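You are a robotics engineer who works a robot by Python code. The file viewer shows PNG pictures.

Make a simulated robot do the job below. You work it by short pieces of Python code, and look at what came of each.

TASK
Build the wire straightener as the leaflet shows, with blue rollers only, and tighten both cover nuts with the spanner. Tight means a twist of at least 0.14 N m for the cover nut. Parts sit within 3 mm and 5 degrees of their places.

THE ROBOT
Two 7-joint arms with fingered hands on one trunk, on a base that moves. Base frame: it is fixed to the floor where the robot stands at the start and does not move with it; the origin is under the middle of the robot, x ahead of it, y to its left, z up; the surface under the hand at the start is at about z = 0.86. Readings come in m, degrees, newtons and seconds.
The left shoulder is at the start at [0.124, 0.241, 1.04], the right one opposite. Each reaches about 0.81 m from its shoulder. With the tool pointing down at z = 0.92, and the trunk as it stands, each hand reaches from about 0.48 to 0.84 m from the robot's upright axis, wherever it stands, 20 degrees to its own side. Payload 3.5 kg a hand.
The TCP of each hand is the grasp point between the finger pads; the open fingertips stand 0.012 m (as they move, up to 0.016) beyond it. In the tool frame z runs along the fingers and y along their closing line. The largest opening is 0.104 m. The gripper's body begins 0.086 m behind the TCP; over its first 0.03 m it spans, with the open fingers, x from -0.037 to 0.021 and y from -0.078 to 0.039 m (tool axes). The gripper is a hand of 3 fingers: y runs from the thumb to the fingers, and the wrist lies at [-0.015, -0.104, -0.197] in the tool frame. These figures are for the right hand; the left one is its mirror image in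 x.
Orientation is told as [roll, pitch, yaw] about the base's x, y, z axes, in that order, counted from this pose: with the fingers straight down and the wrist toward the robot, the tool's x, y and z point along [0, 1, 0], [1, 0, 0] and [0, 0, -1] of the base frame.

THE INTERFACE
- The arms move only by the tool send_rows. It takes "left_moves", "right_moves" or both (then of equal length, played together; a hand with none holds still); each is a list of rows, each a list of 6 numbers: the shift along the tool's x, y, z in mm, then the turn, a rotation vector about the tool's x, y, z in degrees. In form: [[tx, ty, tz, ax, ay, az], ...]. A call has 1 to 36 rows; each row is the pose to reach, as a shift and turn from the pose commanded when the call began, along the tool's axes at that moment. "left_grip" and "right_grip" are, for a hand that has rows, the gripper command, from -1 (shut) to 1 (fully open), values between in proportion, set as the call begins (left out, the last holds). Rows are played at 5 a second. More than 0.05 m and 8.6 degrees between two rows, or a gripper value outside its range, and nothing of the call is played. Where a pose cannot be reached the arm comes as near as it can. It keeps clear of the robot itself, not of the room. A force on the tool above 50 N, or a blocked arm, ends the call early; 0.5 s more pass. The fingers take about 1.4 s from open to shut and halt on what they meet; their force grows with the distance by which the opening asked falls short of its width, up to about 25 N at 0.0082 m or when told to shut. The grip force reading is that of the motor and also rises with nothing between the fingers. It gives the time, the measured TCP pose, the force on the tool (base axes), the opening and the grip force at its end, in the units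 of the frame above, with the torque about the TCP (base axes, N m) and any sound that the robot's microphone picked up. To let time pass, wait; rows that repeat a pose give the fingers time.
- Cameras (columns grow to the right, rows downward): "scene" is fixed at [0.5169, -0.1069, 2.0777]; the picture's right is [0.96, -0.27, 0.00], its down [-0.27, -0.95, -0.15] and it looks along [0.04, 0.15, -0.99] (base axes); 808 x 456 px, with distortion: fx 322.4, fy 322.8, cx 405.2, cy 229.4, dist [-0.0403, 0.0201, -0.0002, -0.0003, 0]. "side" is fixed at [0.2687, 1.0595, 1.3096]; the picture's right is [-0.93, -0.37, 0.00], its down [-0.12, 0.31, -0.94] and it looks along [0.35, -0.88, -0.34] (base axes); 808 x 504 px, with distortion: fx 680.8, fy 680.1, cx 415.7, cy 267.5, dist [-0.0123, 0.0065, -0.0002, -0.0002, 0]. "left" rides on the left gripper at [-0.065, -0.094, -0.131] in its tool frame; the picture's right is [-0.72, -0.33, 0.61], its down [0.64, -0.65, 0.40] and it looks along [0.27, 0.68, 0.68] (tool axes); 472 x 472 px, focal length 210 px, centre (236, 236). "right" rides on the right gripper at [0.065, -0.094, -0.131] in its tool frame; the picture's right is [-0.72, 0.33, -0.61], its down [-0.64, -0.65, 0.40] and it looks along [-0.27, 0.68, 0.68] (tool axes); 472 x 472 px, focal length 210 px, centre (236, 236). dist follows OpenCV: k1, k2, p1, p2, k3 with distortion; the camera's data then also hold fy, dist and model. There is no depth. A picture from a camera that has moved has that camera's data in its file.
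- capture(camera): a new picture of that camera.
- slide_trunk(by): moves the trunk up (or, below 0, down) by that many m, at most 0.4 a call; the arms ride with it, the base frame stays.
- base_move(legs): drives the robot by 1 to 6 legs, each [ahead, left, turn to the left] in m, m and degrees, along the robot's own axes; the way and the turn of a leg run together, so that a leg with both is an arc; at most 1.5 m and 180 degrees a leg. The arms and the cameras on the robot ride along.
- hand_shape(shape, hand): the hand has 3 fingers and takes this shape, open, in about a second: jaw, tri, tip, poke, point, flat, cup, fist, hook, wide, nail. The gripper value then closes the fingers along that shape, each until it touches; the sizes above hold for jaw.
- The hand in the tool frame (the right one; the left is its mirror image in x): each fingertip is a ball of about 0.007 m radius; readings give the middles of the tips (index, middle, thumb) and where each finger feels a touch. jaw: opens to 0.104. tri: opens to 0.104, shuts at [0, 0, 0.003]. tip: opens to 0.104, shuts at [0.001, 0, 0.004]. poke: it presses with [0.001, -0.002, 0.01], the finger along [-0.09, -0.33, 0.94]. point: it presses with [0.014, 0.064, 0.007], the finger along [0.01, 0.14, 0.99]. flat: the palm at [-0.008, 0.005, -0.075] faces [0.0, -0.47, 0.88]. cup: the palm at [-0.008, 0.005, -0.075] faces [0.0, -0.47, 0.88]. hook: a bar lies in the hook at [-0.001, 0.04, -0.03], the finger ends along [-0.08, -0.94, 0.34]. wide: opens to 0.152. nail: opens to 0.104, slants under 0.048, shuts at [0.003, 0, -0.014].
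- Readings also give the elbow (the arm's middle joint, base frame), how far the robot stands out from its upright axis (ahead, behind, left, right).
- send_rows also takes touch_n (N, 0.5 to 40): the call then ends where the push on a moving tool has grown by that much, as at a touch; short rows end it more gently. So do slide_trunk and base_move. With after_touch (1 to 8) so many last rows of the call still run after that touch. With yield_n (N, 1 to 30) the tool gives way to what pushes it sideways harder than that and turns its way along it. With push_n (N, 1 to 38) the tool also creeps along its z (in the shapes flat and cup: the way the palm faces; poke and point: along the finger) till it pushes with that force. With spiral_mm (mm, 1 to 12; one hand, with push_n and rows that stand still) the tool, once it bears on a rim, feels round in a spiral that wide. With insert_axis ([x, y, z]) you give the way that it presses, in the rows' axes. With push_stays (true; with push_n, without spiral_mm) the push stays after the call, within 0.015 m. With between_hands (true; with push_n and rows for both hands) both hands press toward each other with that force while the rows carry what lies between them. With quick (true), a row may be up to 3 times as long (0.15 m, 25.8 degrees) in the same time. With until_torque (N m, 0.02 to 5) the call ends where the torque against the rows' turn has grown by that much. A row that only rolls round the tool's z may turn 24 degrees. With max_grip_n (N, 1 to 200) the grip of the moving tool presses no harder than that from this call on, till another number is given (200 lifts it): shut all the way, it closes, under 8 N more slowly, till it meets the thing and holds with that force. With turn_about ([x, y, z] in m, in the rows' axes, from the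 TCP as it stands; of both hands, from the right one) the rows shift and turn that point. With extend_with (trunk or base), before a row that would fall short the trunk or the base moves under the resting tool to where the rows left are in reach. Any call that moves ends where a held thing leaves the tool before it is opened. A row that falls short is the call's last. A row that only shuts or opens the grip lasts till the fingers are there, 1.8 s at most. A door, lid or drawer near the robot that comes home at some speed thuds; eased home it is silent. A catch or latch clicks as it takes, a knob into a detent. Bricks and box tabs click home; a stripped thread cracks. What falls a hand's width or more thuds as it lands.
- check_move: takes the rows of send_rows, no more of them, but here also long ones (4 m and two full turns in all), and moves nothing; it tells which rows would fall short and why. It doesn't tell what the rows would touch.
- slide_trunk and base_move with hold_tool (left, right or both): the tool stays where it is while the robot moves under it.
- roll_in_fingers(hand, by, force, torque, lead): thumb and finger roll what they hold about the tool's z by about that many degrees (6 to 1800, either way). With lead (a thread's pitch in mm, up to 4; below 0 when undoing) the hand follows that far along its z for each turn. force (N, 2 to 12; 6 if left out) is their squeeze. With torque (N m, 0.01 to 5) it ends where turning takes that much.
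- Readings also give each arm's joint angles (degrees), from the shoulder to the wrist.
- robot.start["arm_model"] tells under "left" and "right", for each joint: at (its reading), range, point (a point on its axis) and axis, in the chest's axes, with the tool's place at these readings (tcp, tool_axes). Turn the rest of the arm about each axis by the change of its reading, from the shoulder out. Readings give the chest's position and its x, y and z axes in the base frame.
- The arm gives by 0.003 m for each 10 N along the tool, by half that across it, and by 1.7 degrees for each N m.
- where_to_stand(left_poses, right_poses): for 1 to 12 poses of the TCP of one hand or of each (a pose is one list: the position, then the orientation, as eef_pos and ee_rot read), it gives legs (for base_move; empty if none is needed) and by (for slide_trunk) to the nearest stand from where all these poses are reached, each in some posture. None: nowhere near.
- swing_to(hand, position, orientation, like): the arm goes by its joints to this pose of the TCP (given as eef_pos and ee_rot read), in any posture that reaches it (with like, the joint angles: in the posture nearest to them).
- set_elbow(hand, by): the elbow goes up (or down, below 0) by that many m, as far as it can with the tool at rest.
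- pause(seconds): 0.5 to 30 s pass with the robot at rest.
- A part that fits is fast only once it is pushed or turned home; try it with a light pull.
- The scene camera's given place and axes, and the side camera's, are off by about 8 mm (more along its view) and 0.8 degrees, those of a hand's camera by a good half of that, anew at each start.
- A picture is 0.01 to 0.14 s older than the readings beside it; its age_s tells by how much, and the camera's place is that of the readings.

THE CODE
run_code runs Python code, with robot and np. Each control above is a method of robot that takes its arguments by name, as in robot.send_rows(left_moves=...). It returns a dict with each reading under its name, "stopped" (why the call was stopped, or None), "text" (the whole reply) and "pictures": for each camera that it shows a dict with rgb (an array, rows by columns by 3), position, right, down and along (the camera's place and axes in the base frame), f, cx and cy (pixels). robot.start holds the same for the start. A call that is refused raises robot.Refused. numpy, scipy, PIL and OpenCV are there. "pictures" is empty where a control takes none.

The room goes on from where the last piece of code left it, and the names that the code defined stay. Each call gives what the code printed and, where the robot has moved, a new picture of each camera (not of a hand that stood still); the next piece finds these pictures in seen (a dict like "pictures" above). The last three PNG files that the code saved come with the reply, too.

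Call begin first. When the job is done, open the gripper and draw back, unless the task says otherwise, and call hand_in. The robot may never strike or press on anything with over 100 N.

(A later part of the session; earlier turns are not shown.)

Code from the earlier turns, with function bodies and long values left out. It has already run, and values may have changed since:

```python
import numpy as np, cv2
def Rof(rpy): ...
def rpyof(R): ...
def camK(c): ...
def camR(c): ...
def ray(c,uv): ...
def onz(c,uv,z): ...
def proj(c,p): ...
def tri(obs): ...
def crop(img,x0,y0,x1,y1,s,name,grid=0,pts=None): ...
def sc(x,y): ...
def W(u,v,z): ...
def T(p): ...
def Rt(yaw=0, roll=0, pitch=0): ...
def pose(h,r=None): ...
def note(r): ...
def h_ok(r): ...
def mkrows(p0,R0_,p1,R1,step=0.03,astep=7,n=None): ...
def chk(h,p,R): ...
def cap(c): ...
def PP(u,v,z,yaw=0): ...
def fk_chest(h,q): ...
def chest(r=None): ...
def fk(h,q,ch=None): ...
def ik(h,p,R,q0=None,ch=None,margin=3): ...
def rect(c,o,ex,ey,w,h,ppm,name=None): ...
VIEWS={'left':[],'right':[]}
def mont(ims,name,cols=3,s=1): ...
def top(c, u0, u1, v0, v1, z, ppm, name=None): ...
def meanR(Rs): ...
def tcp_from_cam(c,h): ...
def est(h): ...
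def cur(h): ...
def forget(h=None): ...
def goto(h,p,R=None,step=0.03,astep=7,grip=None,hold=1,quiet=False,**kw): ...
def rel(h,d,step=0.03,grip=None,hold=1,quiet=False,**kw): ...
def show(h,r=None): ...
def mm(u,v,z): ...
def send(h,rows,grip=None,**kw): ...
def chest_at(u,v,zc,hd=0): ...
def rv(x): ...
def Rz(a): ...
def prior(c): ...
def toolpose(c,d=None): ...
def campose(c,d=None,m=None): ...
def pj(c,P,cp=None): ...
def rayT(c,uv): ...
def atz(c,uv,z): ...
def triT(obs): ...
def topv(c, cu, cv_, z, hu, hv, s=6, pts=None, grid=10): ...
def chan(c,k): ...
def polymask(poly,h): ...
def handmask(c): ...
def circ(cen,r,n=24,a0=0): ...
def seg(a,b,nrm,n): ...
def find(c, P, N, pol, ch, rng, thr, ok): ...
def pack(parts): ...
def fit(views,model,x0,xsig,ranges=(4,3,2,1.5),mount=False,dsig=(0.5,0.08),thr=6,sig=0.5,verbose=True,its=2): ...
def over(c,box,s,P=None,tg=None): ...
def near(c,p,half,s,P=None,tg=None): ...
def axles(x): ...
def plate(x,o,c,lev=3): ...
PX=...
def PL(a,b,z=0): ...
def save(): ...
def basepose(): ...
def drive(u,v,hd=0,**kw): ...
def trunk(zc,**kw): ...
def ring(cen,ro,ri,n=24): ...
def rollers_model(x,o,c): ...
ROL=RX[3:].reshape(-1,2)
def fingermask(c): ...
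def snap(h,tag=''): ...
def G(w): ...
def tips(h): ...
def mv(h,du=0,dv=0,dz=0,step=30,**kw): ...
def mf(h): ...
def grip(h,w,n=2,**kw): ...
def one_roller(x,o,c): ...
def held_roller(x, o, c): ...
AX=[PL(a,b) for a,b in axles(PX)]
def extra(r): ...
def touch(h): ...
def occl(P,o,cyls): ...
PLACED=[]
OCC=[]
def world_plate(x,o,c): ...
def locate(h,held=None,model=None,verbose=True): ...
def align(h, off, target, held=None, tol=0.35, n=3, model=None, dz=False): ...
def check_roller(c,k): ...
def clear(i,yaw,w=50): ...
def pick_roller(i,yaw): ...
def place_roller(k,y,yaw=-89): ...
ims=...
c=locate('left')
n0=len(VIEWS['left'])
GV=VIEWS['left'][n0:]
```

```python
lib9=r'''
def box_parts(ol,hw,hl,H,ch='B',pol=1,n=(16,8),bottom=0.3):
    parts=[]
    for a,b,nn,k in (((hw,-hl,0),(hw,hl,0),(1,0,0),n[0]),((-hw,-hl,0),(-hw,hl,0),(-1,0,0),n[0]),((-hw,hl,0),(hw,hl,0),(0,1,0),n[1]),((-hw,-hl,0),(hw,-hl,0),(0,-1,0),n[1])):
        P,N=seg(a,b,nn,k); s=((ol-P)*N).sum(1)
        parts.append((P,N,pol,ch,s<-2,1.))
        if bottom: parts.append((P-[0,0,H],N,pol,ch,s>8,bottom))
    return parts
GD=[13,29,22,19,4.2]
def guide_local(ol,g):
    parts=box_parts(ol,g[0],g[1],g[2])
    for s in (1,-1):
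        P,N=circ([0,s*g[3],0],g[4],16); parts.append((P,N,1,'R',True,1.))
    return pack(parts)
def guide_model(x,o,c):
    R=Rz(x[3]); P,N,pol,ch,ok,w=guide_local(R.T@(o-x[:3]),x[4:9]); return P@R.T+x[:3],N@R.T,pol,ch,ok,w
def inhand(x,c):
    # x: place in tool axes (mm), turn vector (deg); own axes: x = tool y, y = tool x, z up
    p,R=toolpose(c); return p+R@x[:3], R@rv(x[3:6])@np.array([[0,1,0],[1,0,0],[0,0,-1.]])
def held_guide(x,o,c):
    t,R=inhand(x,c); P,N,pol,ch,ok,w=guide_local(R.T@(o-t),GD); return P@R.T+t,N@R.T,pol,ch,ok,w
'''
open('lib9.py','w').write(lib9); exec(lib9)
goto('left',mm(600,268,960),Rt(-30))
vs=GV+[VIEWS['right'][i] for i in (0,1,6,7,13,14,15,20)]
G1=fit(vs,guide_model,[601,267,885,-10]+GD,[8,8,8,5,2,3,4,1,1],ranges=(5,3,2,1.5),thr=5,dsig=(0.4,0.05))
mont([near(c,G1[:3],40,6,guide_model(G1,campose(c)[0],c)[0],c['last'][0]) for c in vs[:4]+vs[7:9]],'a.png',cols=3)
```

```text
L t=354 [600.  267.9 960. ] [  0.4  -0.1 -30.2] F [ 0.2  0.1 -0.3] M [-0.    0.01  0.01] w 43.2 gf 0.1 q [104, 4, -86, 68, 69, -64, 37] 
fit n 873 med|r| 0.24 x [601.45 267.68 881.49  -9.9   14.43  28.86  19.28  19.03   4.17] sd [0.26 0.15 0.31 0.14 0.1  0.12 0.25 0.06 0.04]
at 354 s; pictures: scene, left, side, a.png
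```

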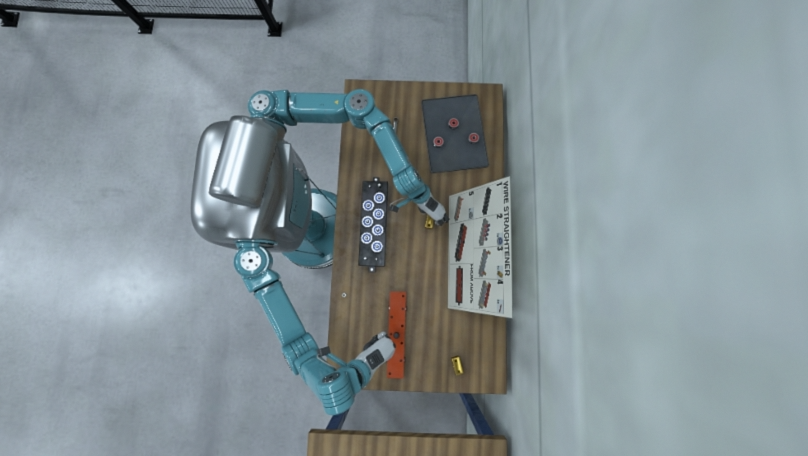

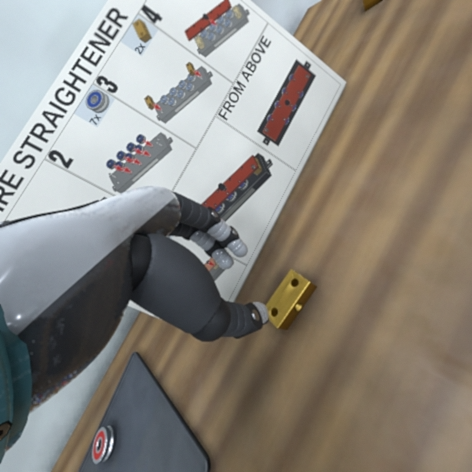

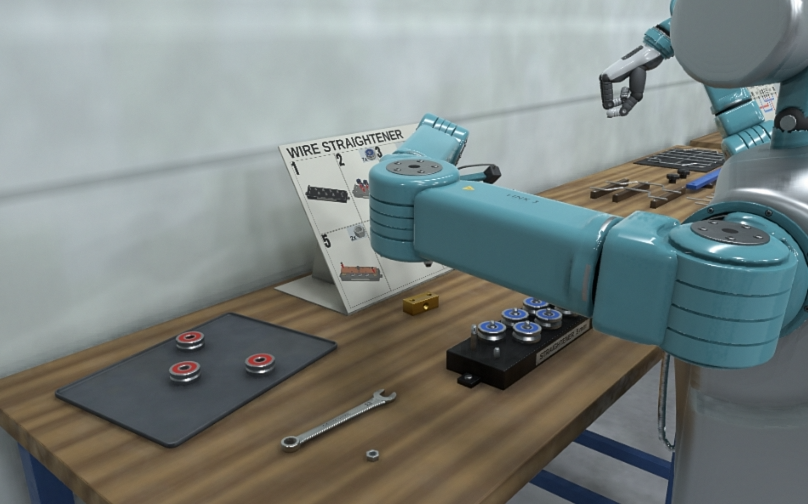

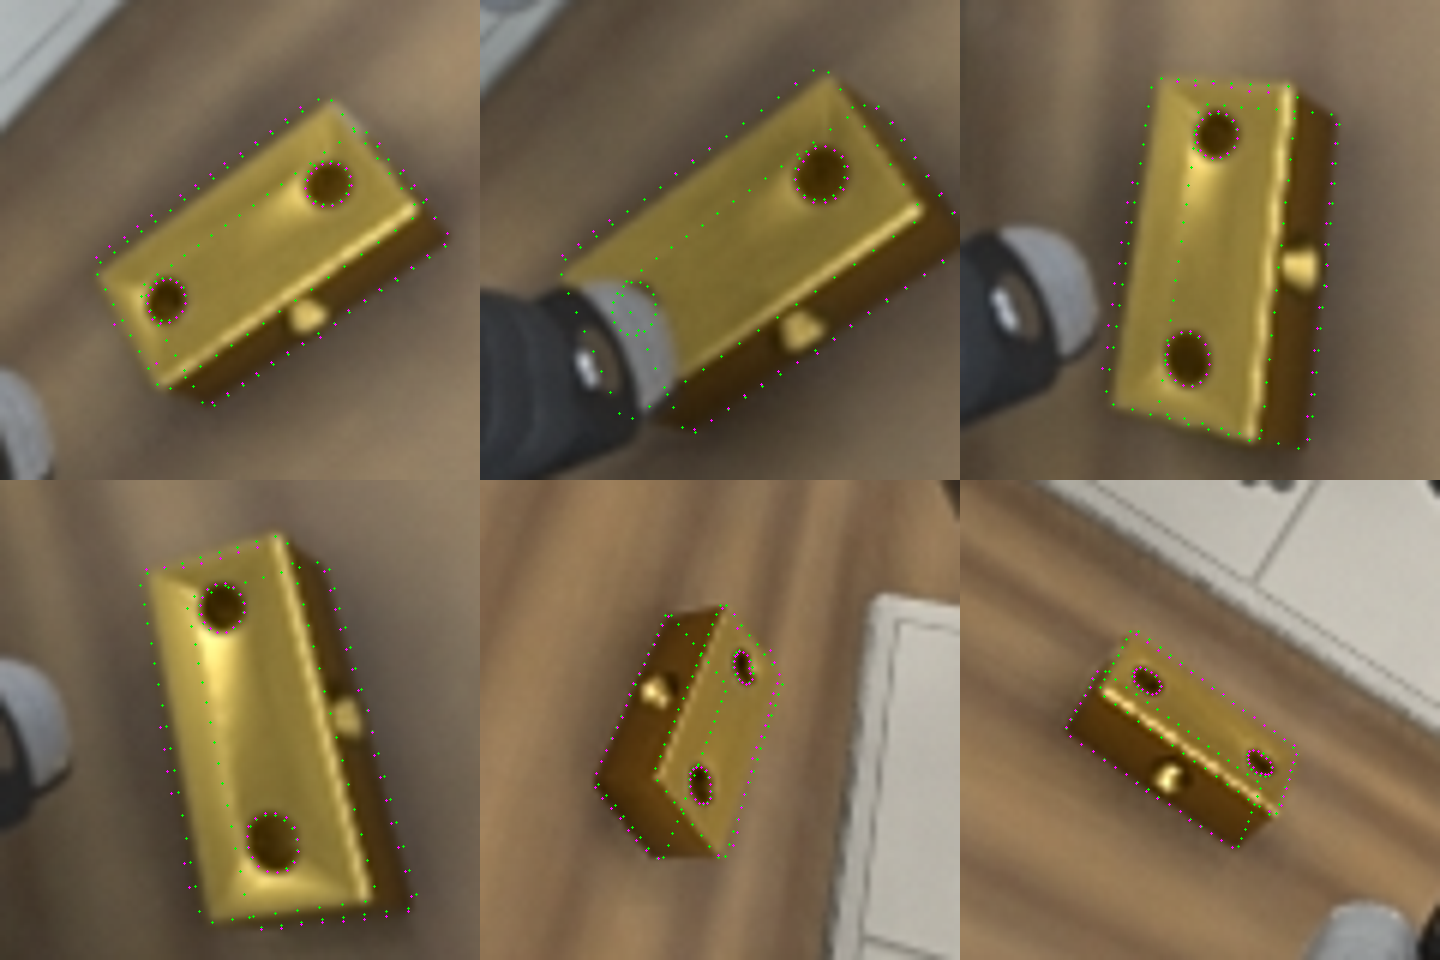

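```python
def guide_local(ol,g):
    parts=box_parts(ol,g[0],g[1],g[2],ch='g',pol=0,bottom=0)
    parts+=[(P,N,1,'g',ok,.5) for (P,N,_,_,ok,_) in box_parts(ol,g[0],g[1],g[2])[1::2]]
    for s in (1,-1):
        P,N=circ([0,s*g[3],0],g[4],16); parts.append((P,N,1,'g',True,1.))
    return pack(parts)
G1[4]=13
G1=fit(vs,guide_model,G1,[8,8,8,5,2,3,4,1,1],ranges=(2,1.5,1.2),thr=5,dsig=(0.4,0.05))
GD=list(G1[4:])
mont([near(c,G1[:3],40,6,None,c['last'][0]) for c in vs[:4]+vs[7:9]],'a.png',cols=3)
grip('left',42)
goto('left',mm(G1[0],G1[1],905),Rt(G1[3]),hold=2)
c=snap('left'); x=fit([c],guide_model,G1,[3,3,0,2,0,0,0,0,0],ranges=(2.5,1.5),thr=5,dsig=None); p,R=toolpose(c); print(R.T@(x[:3]-p))
```

```text
fit n 837 med|r| 0.11 x [600.95 267.64 882.04  -9.96  12.97  28.86  21.33  18.99   4.18] sd [0.25 0.15 0.3  0.12 0.07 0.09 0.19 0.06 0.04]
L t=355 [600.2 268.1 960. ] [  0.4  -0.1 -30.2] F [0.3 0.1 0.5] M [-0.03 -0.02  0.02] w 43.2 gf 0.1 q [104, 4, -86, 68, 69, -64, 37] 
L t=356 [599.2 268.8 903.5] [  0.4  -0.4 -10.2] F [-0.2  0.4  0.7] M [-0.03 -0.02 -0.05] w 43.2 gf 0.1 q [101, 0, -93, 68, 57, -68, 65] 
fit n 66 med|r| 0.13 x [600.3  267.34 882.04 -10.14  12.97  28.86  21.33  18.99   4.18] sd [0.09 0.11 0.3 ]
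[-1.3581  0.7501 21.6136]
at 356 s; pictures: scene, left, side, a.png
```

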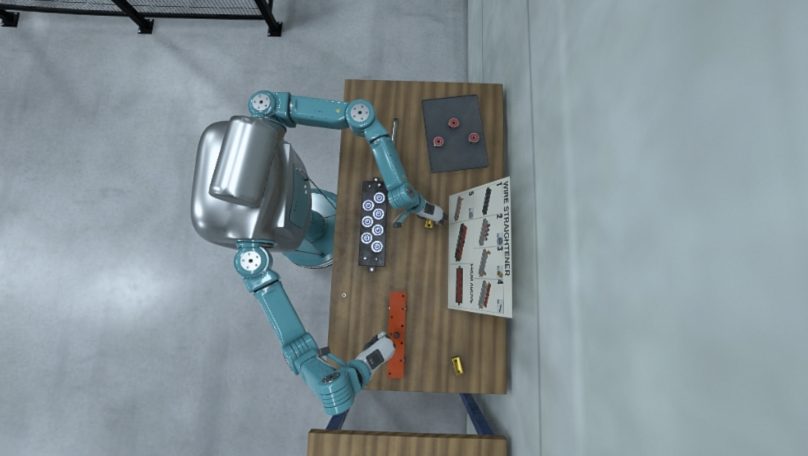

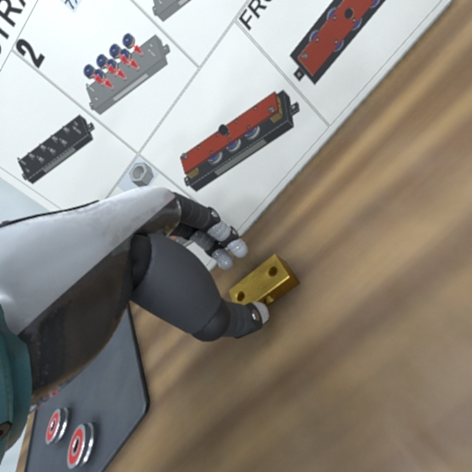

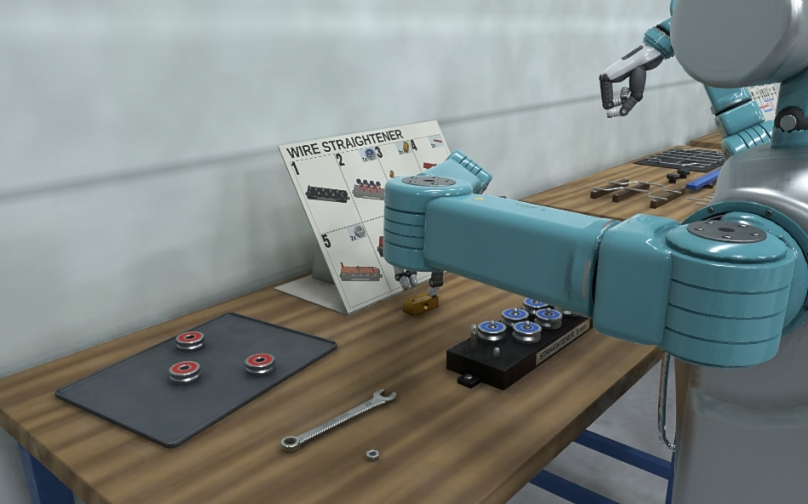

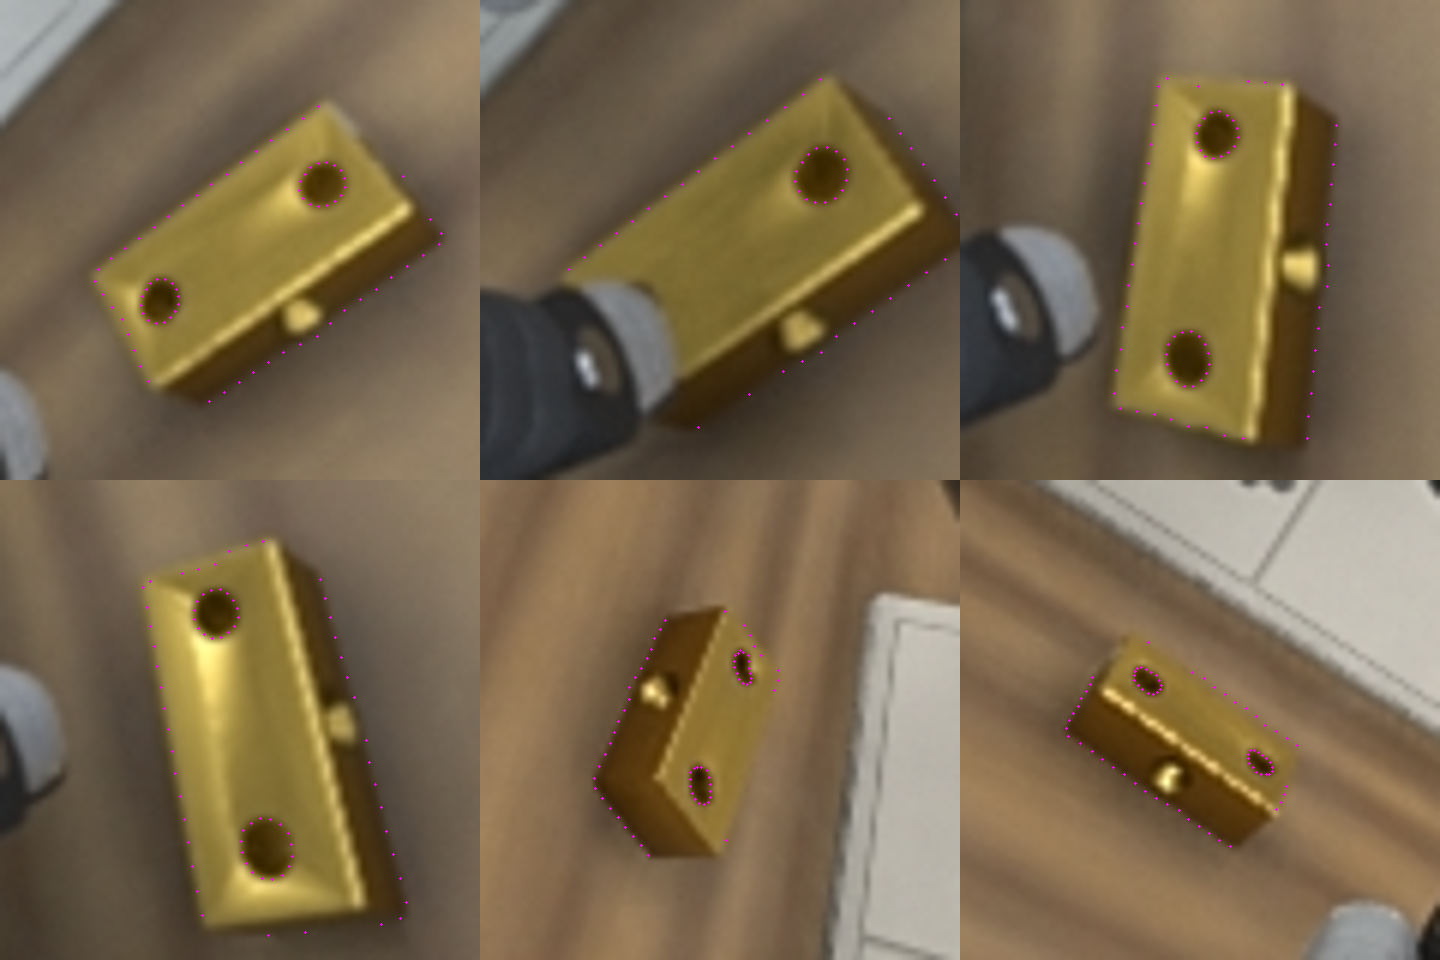

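```python
e=x[:3]-(p+R@np.array([0.3,-0.4,0]))
mv('left',e[0],e[1],0,hold=2)
mv('left',dz=e[2]-6,step=4,touch_n=4,hold=1)
grip('left',0,max_grip_n=14); print(touch('left'))
c1=snap('left'); x=fit([c1],guide_model,G1,[3,3,0,2,0,0,0,0,0],ranges=(2.5,1.5),thr=5,dsig=None); p,R=toolpose(c1); o1=R.T@(x[:3]-p); print(o1)
mv('left',dz=40,step=8,hold=2); print(touch('left'))
c2=snap('left'); y=fit([c2],held_guide,np.r_[o1,0,0,0],[2,2,.3,3,3,3],ranges=(2.5,1.5),thr=5,dsig=None,sig=0.3)
mont([near(c1,toolpose(c1)[0],50,6,guide_model(x,campose(c1)[0],c1)[0],c1['last'][0]),near(c2,toolpose(c2)[0],50,6,held_guide(y,campose(c2)[0],c2)[0],c2['last'][0])],'a.png',cols=2)
```

```text
L t=357 [600.3 268.  902.9] [  0.4  -0.3 -10.2] F [-0.4  0.4  0.1] M [ 0.01 -0.01  0.02] w 43.2 gf 0.2 q [101, 0, -93, 68, 57, -68, 64] 
L t=358 [601.3 266.6 876.2] [  0.4  -0.3 -10.2] F [ 1.  -0.9  0.1] M [-0.01  0.05 -0.03] w 43.2 gf 0.0 q [99, 0, -94, 66, 55, -66, 65] 
L t=360 [601.5 266.6 876.3] [  0.4  -0.4 -10.3] F [ 0.8 -0.5 -0.2] M [-0.01 -0.   -0.03] w 21.5 gf 14.0 q [99, 0, -94, 66, 55, -66, 65] 
['left_touch: [[-0.0089, 0.0109, 0.0043], [0.0096, 0.0106, 0.0041], [0.0003, -0.014, 0.0031]]']
fit n 24 med|r| 0.09 x [601.03 267.28 882.04  -9.98  12.97  28.86  21.33  18.99   4.18] sd [0.44 0.16 1.15]
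[ 0.3518 -1.4724 -5.9   ]
L t=362 [602.5 267.5 915.6] [  0.4  -0.3 -10.2] F [ 0.4  0.2 -2.2] M [0.   0.03 0.01] w 21.2 gf 14.2 q [102, 0, -91, 67, 57, -70, 63] 
['left_touch: [[-0.0095, 0.0109, 0.0039], [0.0093, 0.0112, 0.0043], [0.0006, -0.0151, 0.003]]']
fit n 21 med|r| 0.09 x [ 0.71 -1.86 -5.86  0.46  0.19 -0.69] sd [0.13 0.41 0.29 0.99 0.45 1.07]
at 362 s; pictures: scene, left, side, a.png
```

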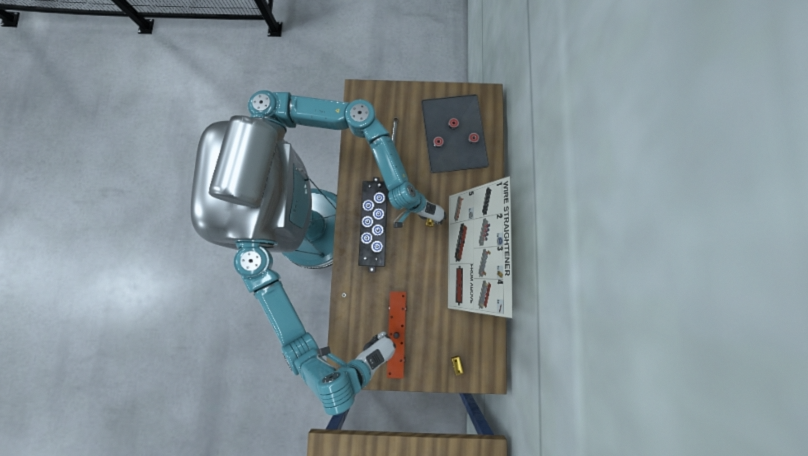

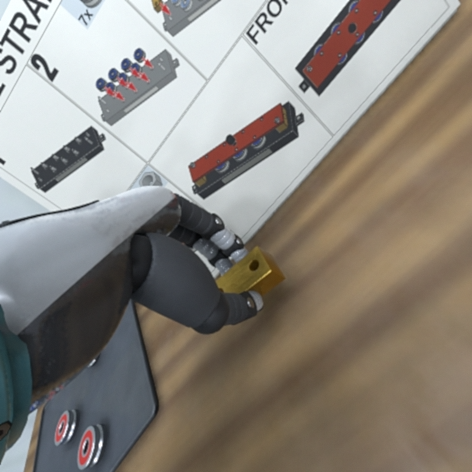

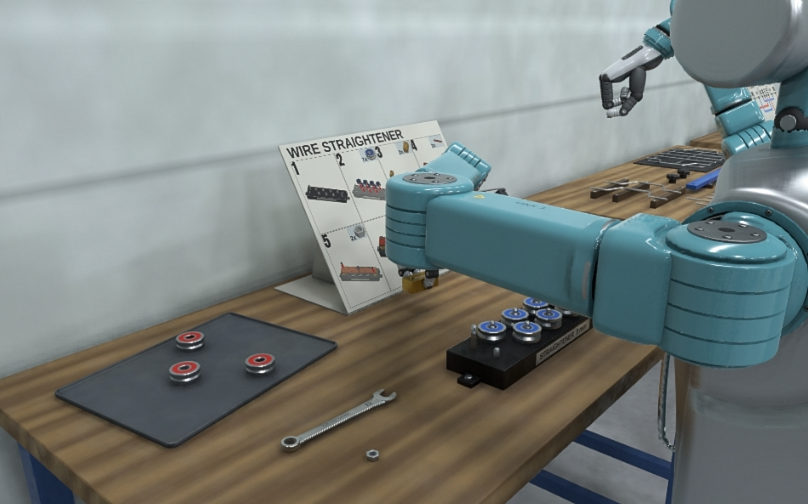

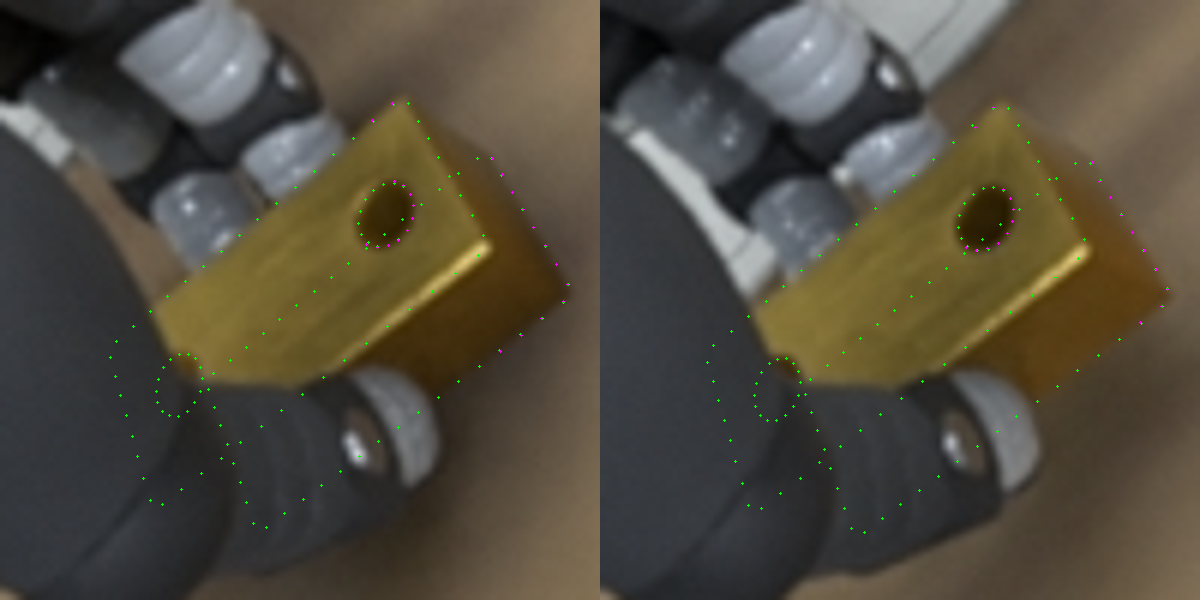

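```python
GR=PL(0,-135); GLf=PL(0,135); print(GR,GLf)
goto('left',mm(560,268,985),Rt(-30),quiet=True)
print(chk('left',mm(GR[0],GR[1],985),Rt(-90.9)).split('\n')[0], np.round(ik('left',mm(GR[0],GR[1],900),Rt(-90.9))[0]))
goto('left',mm(GR[0],GR[1],985),Rt(-90.9),step=0.025,hold=2)
forget('left'); goto('left',mm(GR[0],GR[1]-1.7,955),Rt(-90.9),step=0.015,hold=2)
print(chk('right',mm(467,-25,960),Rt(50)).split('\n')[0])
goto('right',mm(467,-25,960),Rt(50),step=0.025,hold=2)
cl=locate('left',(32,-17,7)); cr=locate('right')
mont([near(cl,toolpose(cl)[0],70,5,held_guide(y,campose(cl)[0],cl)[0]),near(cr,toolpose(cl)[0],70,5,held_guide(y,campose(cl)[0],cl)[0])],'a.png',cols=2)
```

```text
[387.9012 118.3824 888.4865] [392.0272 388.3509 888.4865]
every row is in reach [ 93.  -9. -83.  78.  83. -59.  -6.]
L t=366 [387.8 120.2 983.2] [  0.2   0.4 -90.9] F [ 0.1  0.3 -3.3] M [ 0.   -0.01  0.02] w 21.1 gf 14.1 q [109, -8, -85, 76, 99, -58, -5] 
L t=366 [387.6 115.6 954.4] [  0.1  -0.2 -90.8] F [ 0.5  0.6 -2.4] M [-0.03 -0.02 -0.01] w 21.1 gf 13.8 q [105, -9, -87, 76, 96, -55, -5] 
every row is in reach
R t=369 [465.7 -26.  958.2] [-0.1  0.2 50.1] F [-0.7  0.4  0.4] M [ 0.   -0.01  0.  ] w 0.1 gf 0.0 q [52, 65, -18, 102, 92, -84, -25] 
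  locate n 48 med 0.18 d [-0.51 -0.03 -0.55 -0.    0.01  0.  ] sd [0.21 0.13 0.33]
  locate n 78 med 0.19 d [ 0.58 -0.07  0.08 -0.   -0.01 -0.16] sd [0.17 0.58 0.37]
at 369 s; pictures: scene, right, left, side, a.png
```

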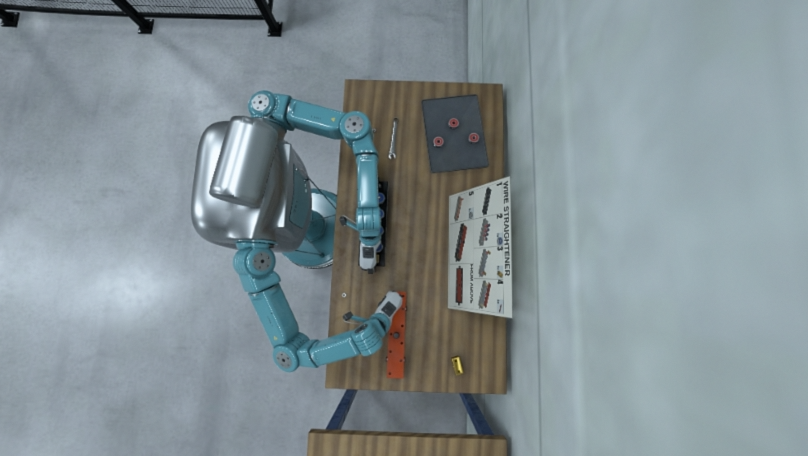

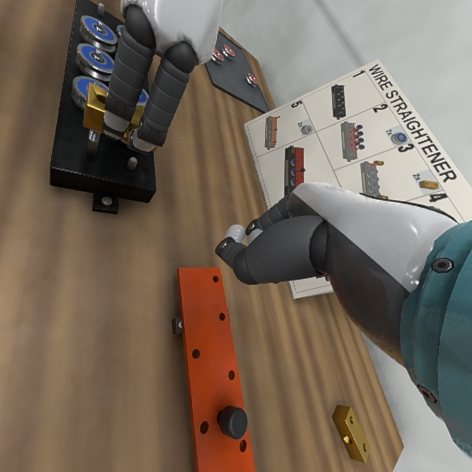

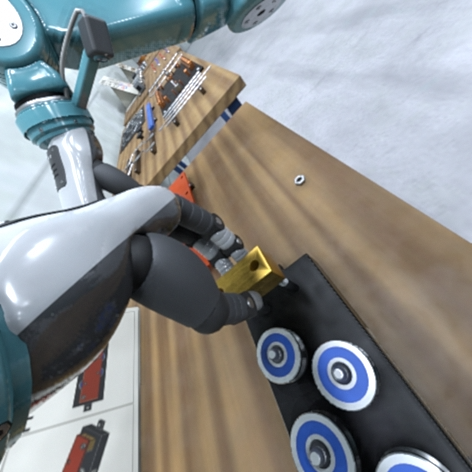

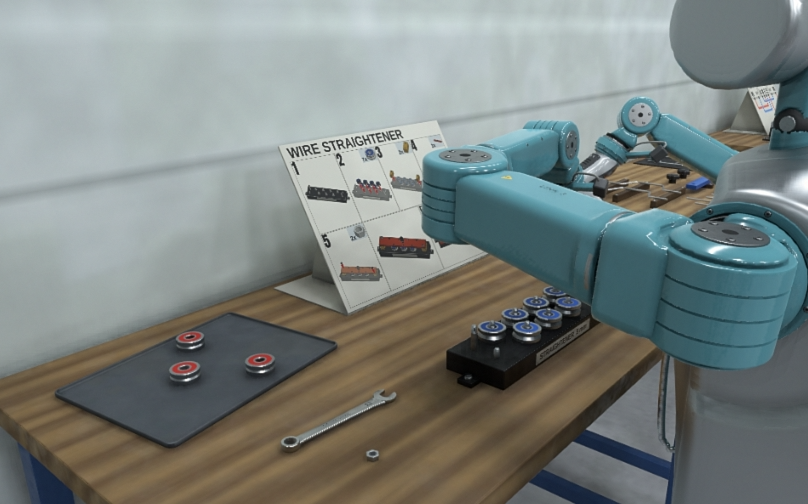

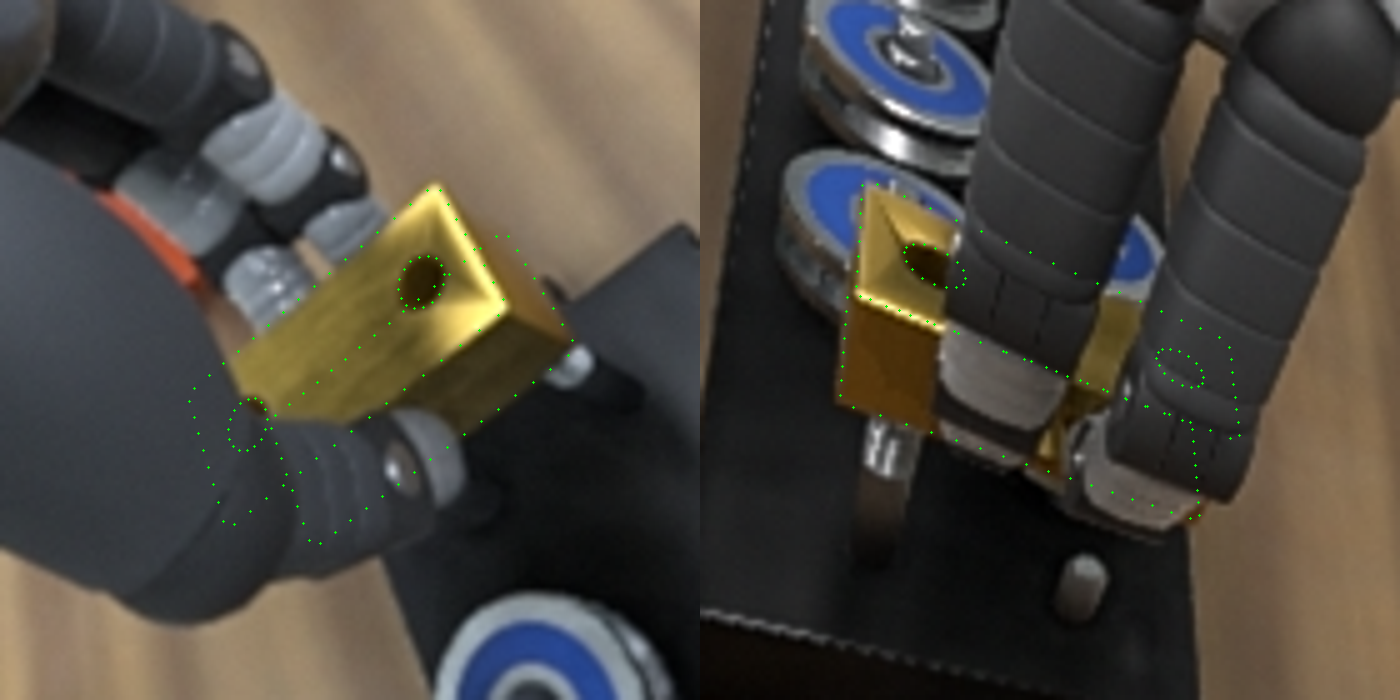

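```python
def world_plate(x,o,c):
    P,N,pol,ch,ok,w=plate(PX,o,c)
    cy=[(AX[k][0],AX[k][1],21.5,PX[2]+4,PX[2]+20.5) for k in PLACED]+OCC+c.get('occ',[])
    P2,N2,pol2,ch2,ok2,w2=pack(sum([ring(AX[k]+[0,0,21.],15.82,8.8)[:1] for k in PLACED],[]))
    P=np.r_[P,P2];N=np.r_[N,N2]
    return P,N,np.r_[pol,pol2],np.r_[ch,ch2],np.r_[ok,ok2]&~occl(P,o,cy),np.r_[w,w2*0.5]
SR=PL(-19,-135,39.2); SL=PL(19,135,39.2); DR=PL(19,-135,15); DL=PL(-19,135,15)
def guide_err(h,y,s,stud,dowel):
    c=locate(h,(32,-17,7)); y=fit([c],held_guide,y,[1,1,.2,.7,.7,1],ranges=(2,1.2),thr=5,dsig=None,sig=0.3,verbose=False)
    t,R=inhand(y,c); a=t+R@[0,s*19,-22]; b=t+R@[0,-s*19,-22]
    print('  y',np.round(y,2),'n',fit.n,'stud err',np.round(stud-a,2),'dowel err',np.round(dowel-b,2),'tilt',np.round(np.degrees(R[:2,2]),2))
    return c,y,stud-a,dowel-b
goto('left',mm(GR[0],GR[1]-1.7,948),Rt(-90.9),step=0.015,hold=2)
for i in range(4):
    cl,y2,e,e2=guide_err('left',y,-1,SR,DR)
    if np.linalg.norm(e[:2])<0.4 or i==3: break
    mv('left',e[0]*0.8,e[1]*0.8,hold=2,quiet=True)
cr=snap('right'); cr['occ']=[(GR[0],GR[1]-10,35,930,1100)]; fit([cr],world_plate,[0.],[0],ranges=(2.5,1.5,1.2),dsig=(0.6,0.06),sig=0.4); print(cr['d'])
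Pg=held_guide(y2,campose(cl)[0],cl)[0]; Pw=world_plate(0,campose(cr)[0],cr)[0]
mont([near(cl,SR,40,9,np.r_[Pg,Pw]),near(cr,SR,40,9,np.r_[Pg,Pw])],'a.png',cols=2)
```

```text
L t=370 [387.7 114.6 947.1] [  0.2  -0.2 -90.8] F [ 1.3  0.4 -2.6] M [-0.02 -0.01 -0.02] w 21.1 gf 13.7 q [105, -9, -87, 77, 95, -55, -5] 
  locate n 107 med 0.20 d [-0.66  0.28  0.22  0.01  0.   -0.01] sd [0.15 0.08 0.26]
  y [ 0.7  -2.   -5.88  0.3  -0.08 -0.4 ] n 15 stud err [-0.36  1.57 -3.14] dowel err [ -0.36   1.26 -27.39] tilt [-0.08 -0.11]
  locate n 113 med 0.18 d [ 0.22  0.59  0.46  0.02 -0.   -0.02] sd [0.14 0.07 0.23]
  y [ 0.66 -2.09 -5.88  0.32 -0.26 -0.5 ] n 13 stud err [-0.63 -0.59 -3.79] dowel err [ -0.64  -0.95 -27.88] tilt [ 0.17 -0.07]
  locate n 110 med 0.21 d [-0.32 -0.32  0.39  0.01  0.   -0.02] sd [0.14 0.07 0.25]
  y [ 0.68 -2.04 -5.88  0.3  -0.14 -0.48] n 16 stud err [ 0.25  0.67 -3.77] dowel err [  0.24   0.33 -27.97] tilt [-0.   -0.06]
  locate n 110 med 0.19 d [-0.18 -0.26  0.45  0.01 -0.   -0.02] sd [0.14 0.07 0.25]
  y [ 0.64 -2.   -5.88  0.36 -0.24 -0.32] n 16 stud err [ 0.23  0.56 -3.85] dowel err [  0.23   0.33 -27.99] tilt [ 0.09 -0.12]
fit n 61 med|r| 0.10 x [0.] sd []
[ 0.2903 -0.0044  0.0003 -0.0003 -0.0038 -0.013 ]
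at 372 s; pictures: scene, left, side, a.png
```

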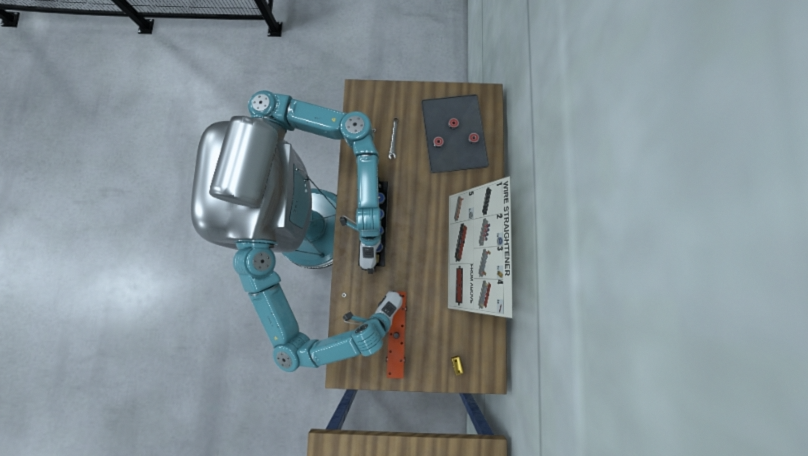

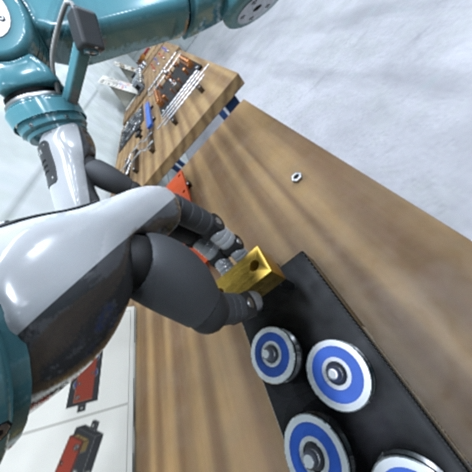

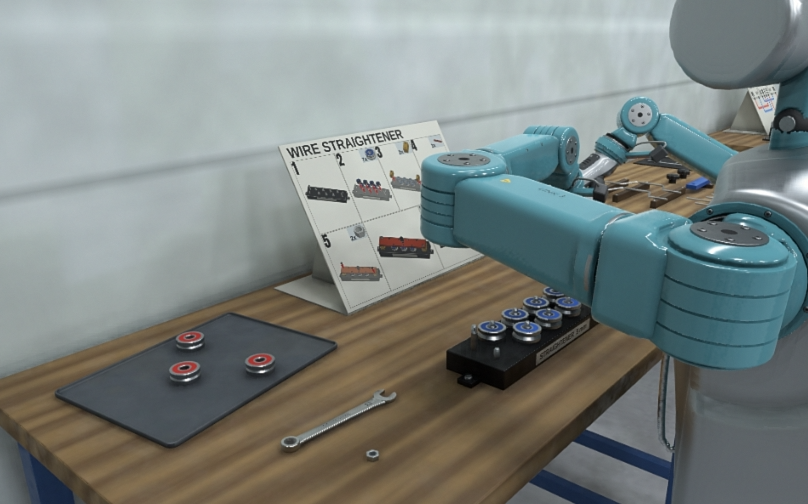

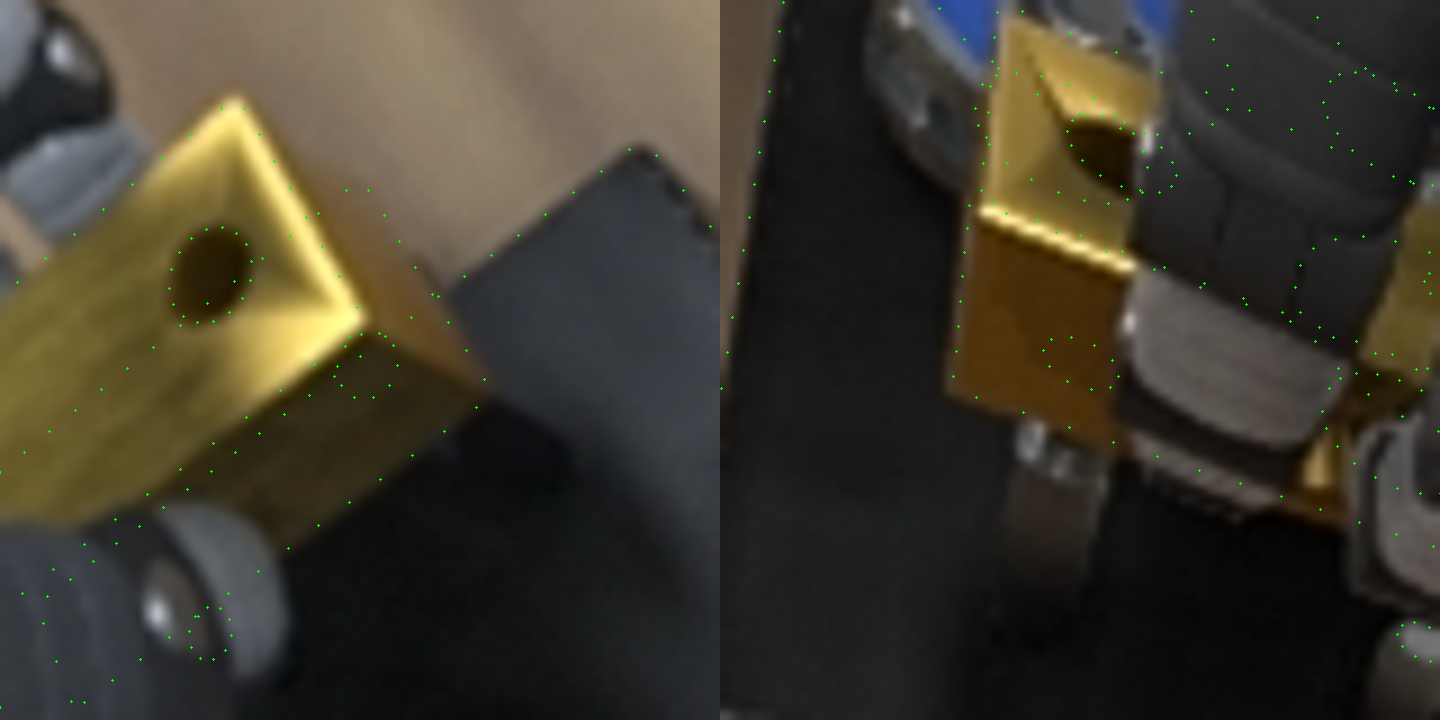

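```python
mv('left',0.6,0.3,0,hold=2,quiet=True)
r=mv('left',dz=-14,step=1,touch_n=4,hold=1)
cl,y2,e,e2=guide_err('left',y,-1,SR,DR)
cr=snap('right')
mont([near(cl,SR,40,9),near(cr,SR,40,9)],'a.png',cols=2)
```

```text
L t=376 [387.4 116.9 934.1] [  0.2  -0.2 -90.8] F [ 0.4  0.7 -2.2] M [-0.    0.01 -0.01] w 20.7 gf 13.9 q [103, -8, -88, 77, 94, -54, -5] 
  locate n 101 med 0.24 d [-0.28 -0.44  0.01  0.01  0.01 -0.02] sd [0.14 0.07 0.25]
  y [ 0.69 -2.05 -5.88  0.28 -0.22 -0.36] n 14 stud err [-0.21  0.16  9.3 ] dowel err [ -0.22  -0.11 -14.87] tilt [ 0.04 -0.06]
at 376 s; pictures: scene, left, side, a.png
```

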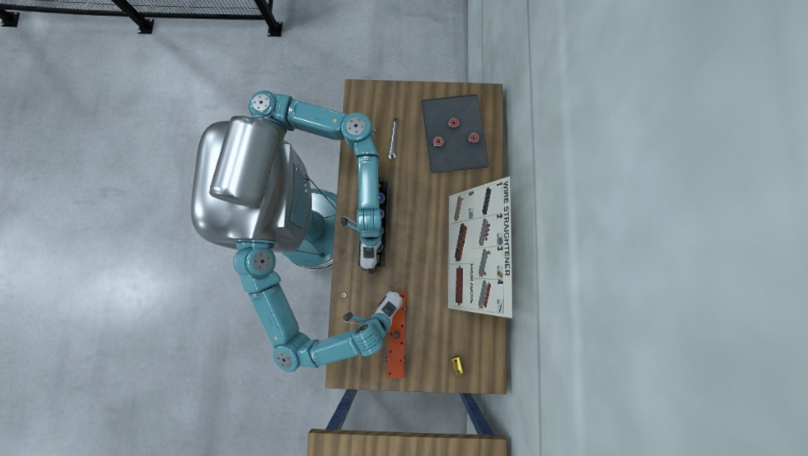

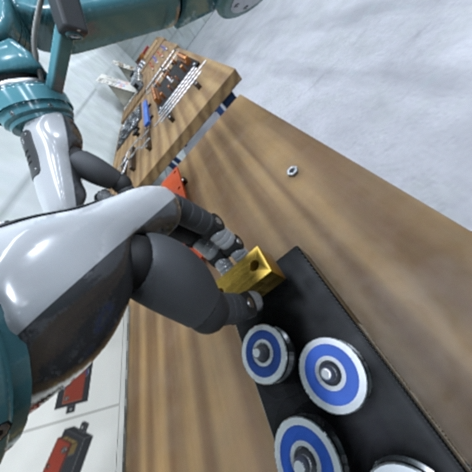

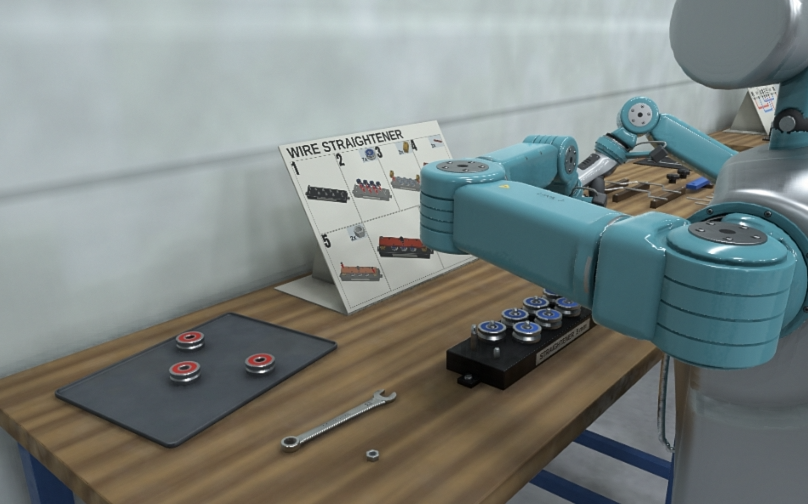

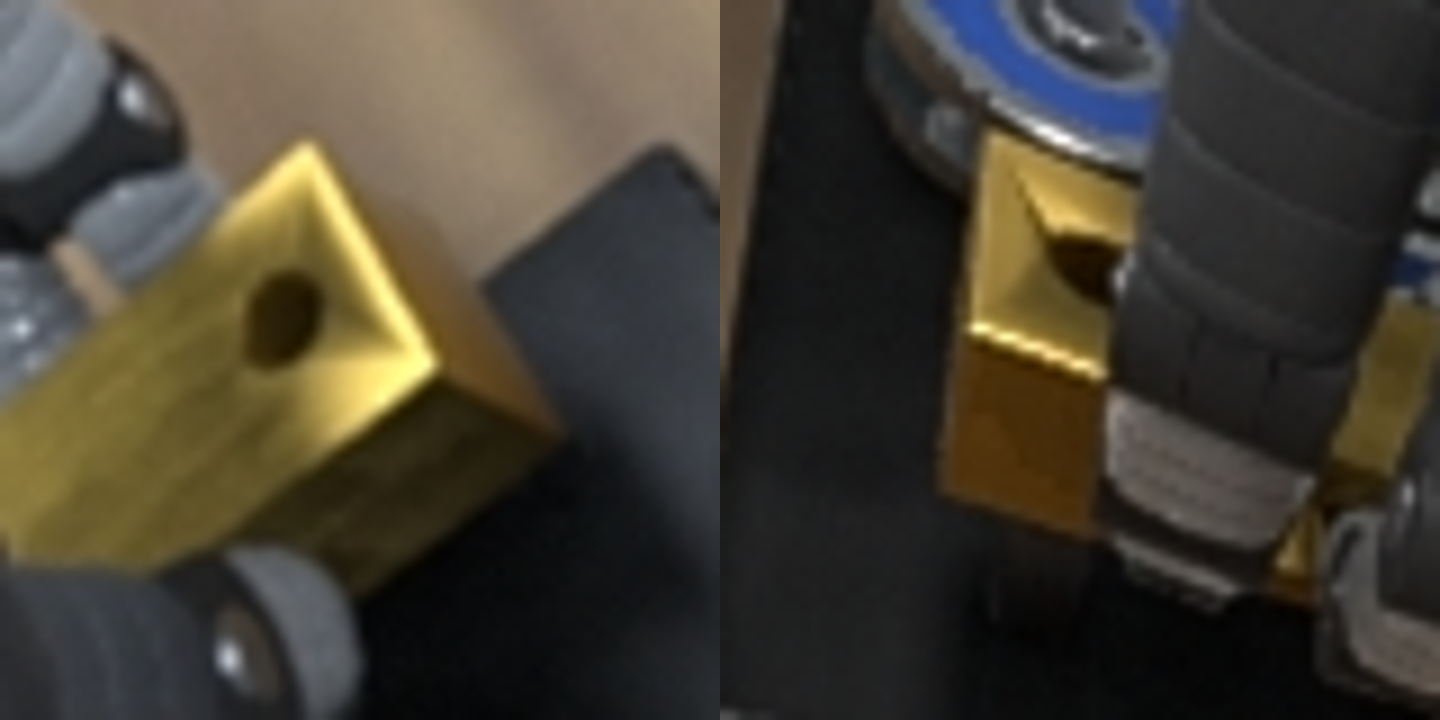

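```python
r=mv('left',dz=-32,step=1.5,touch_n=6,hold=1)
cl,y2,e,e2=guide_err('left',y,-1,SR,DR)
cr=snap('right')
mont([near(cl,SR,40,9),near(cr,SR,40,9)],'a.png',cols=2)
```

```text
L t=381 [385.8 116.6 906.8] [  0.1  -0.2 -90.8] F [ 0.7 -0.7 -1.6] M [-0.03  0.01  0.  ] w 20.8 gf 13.8 q [101, -8, -91, 77, 92, -51, -5] STOP: stopped in row 23 (left hand): the force on the tool changed by as much as was asked; the commanded pose now lies on the row's line, as far along as the tool got
  locate n 78 med 0.35 d [ 0.02  0.03 -0.02  0.01 -0.   -0.02] sd [0.15 0.06 0.23]
  y [ 0.4  -2.51 -5.85 -0.15  0.75 -0.53] n 16 stud err [ 0.5  -0.47 37.29] dowel err [ 0.5  -0.85 12.52] tilt [-0.86  0.37]
at 381 s; pictures: scene, left, side, a.png
```

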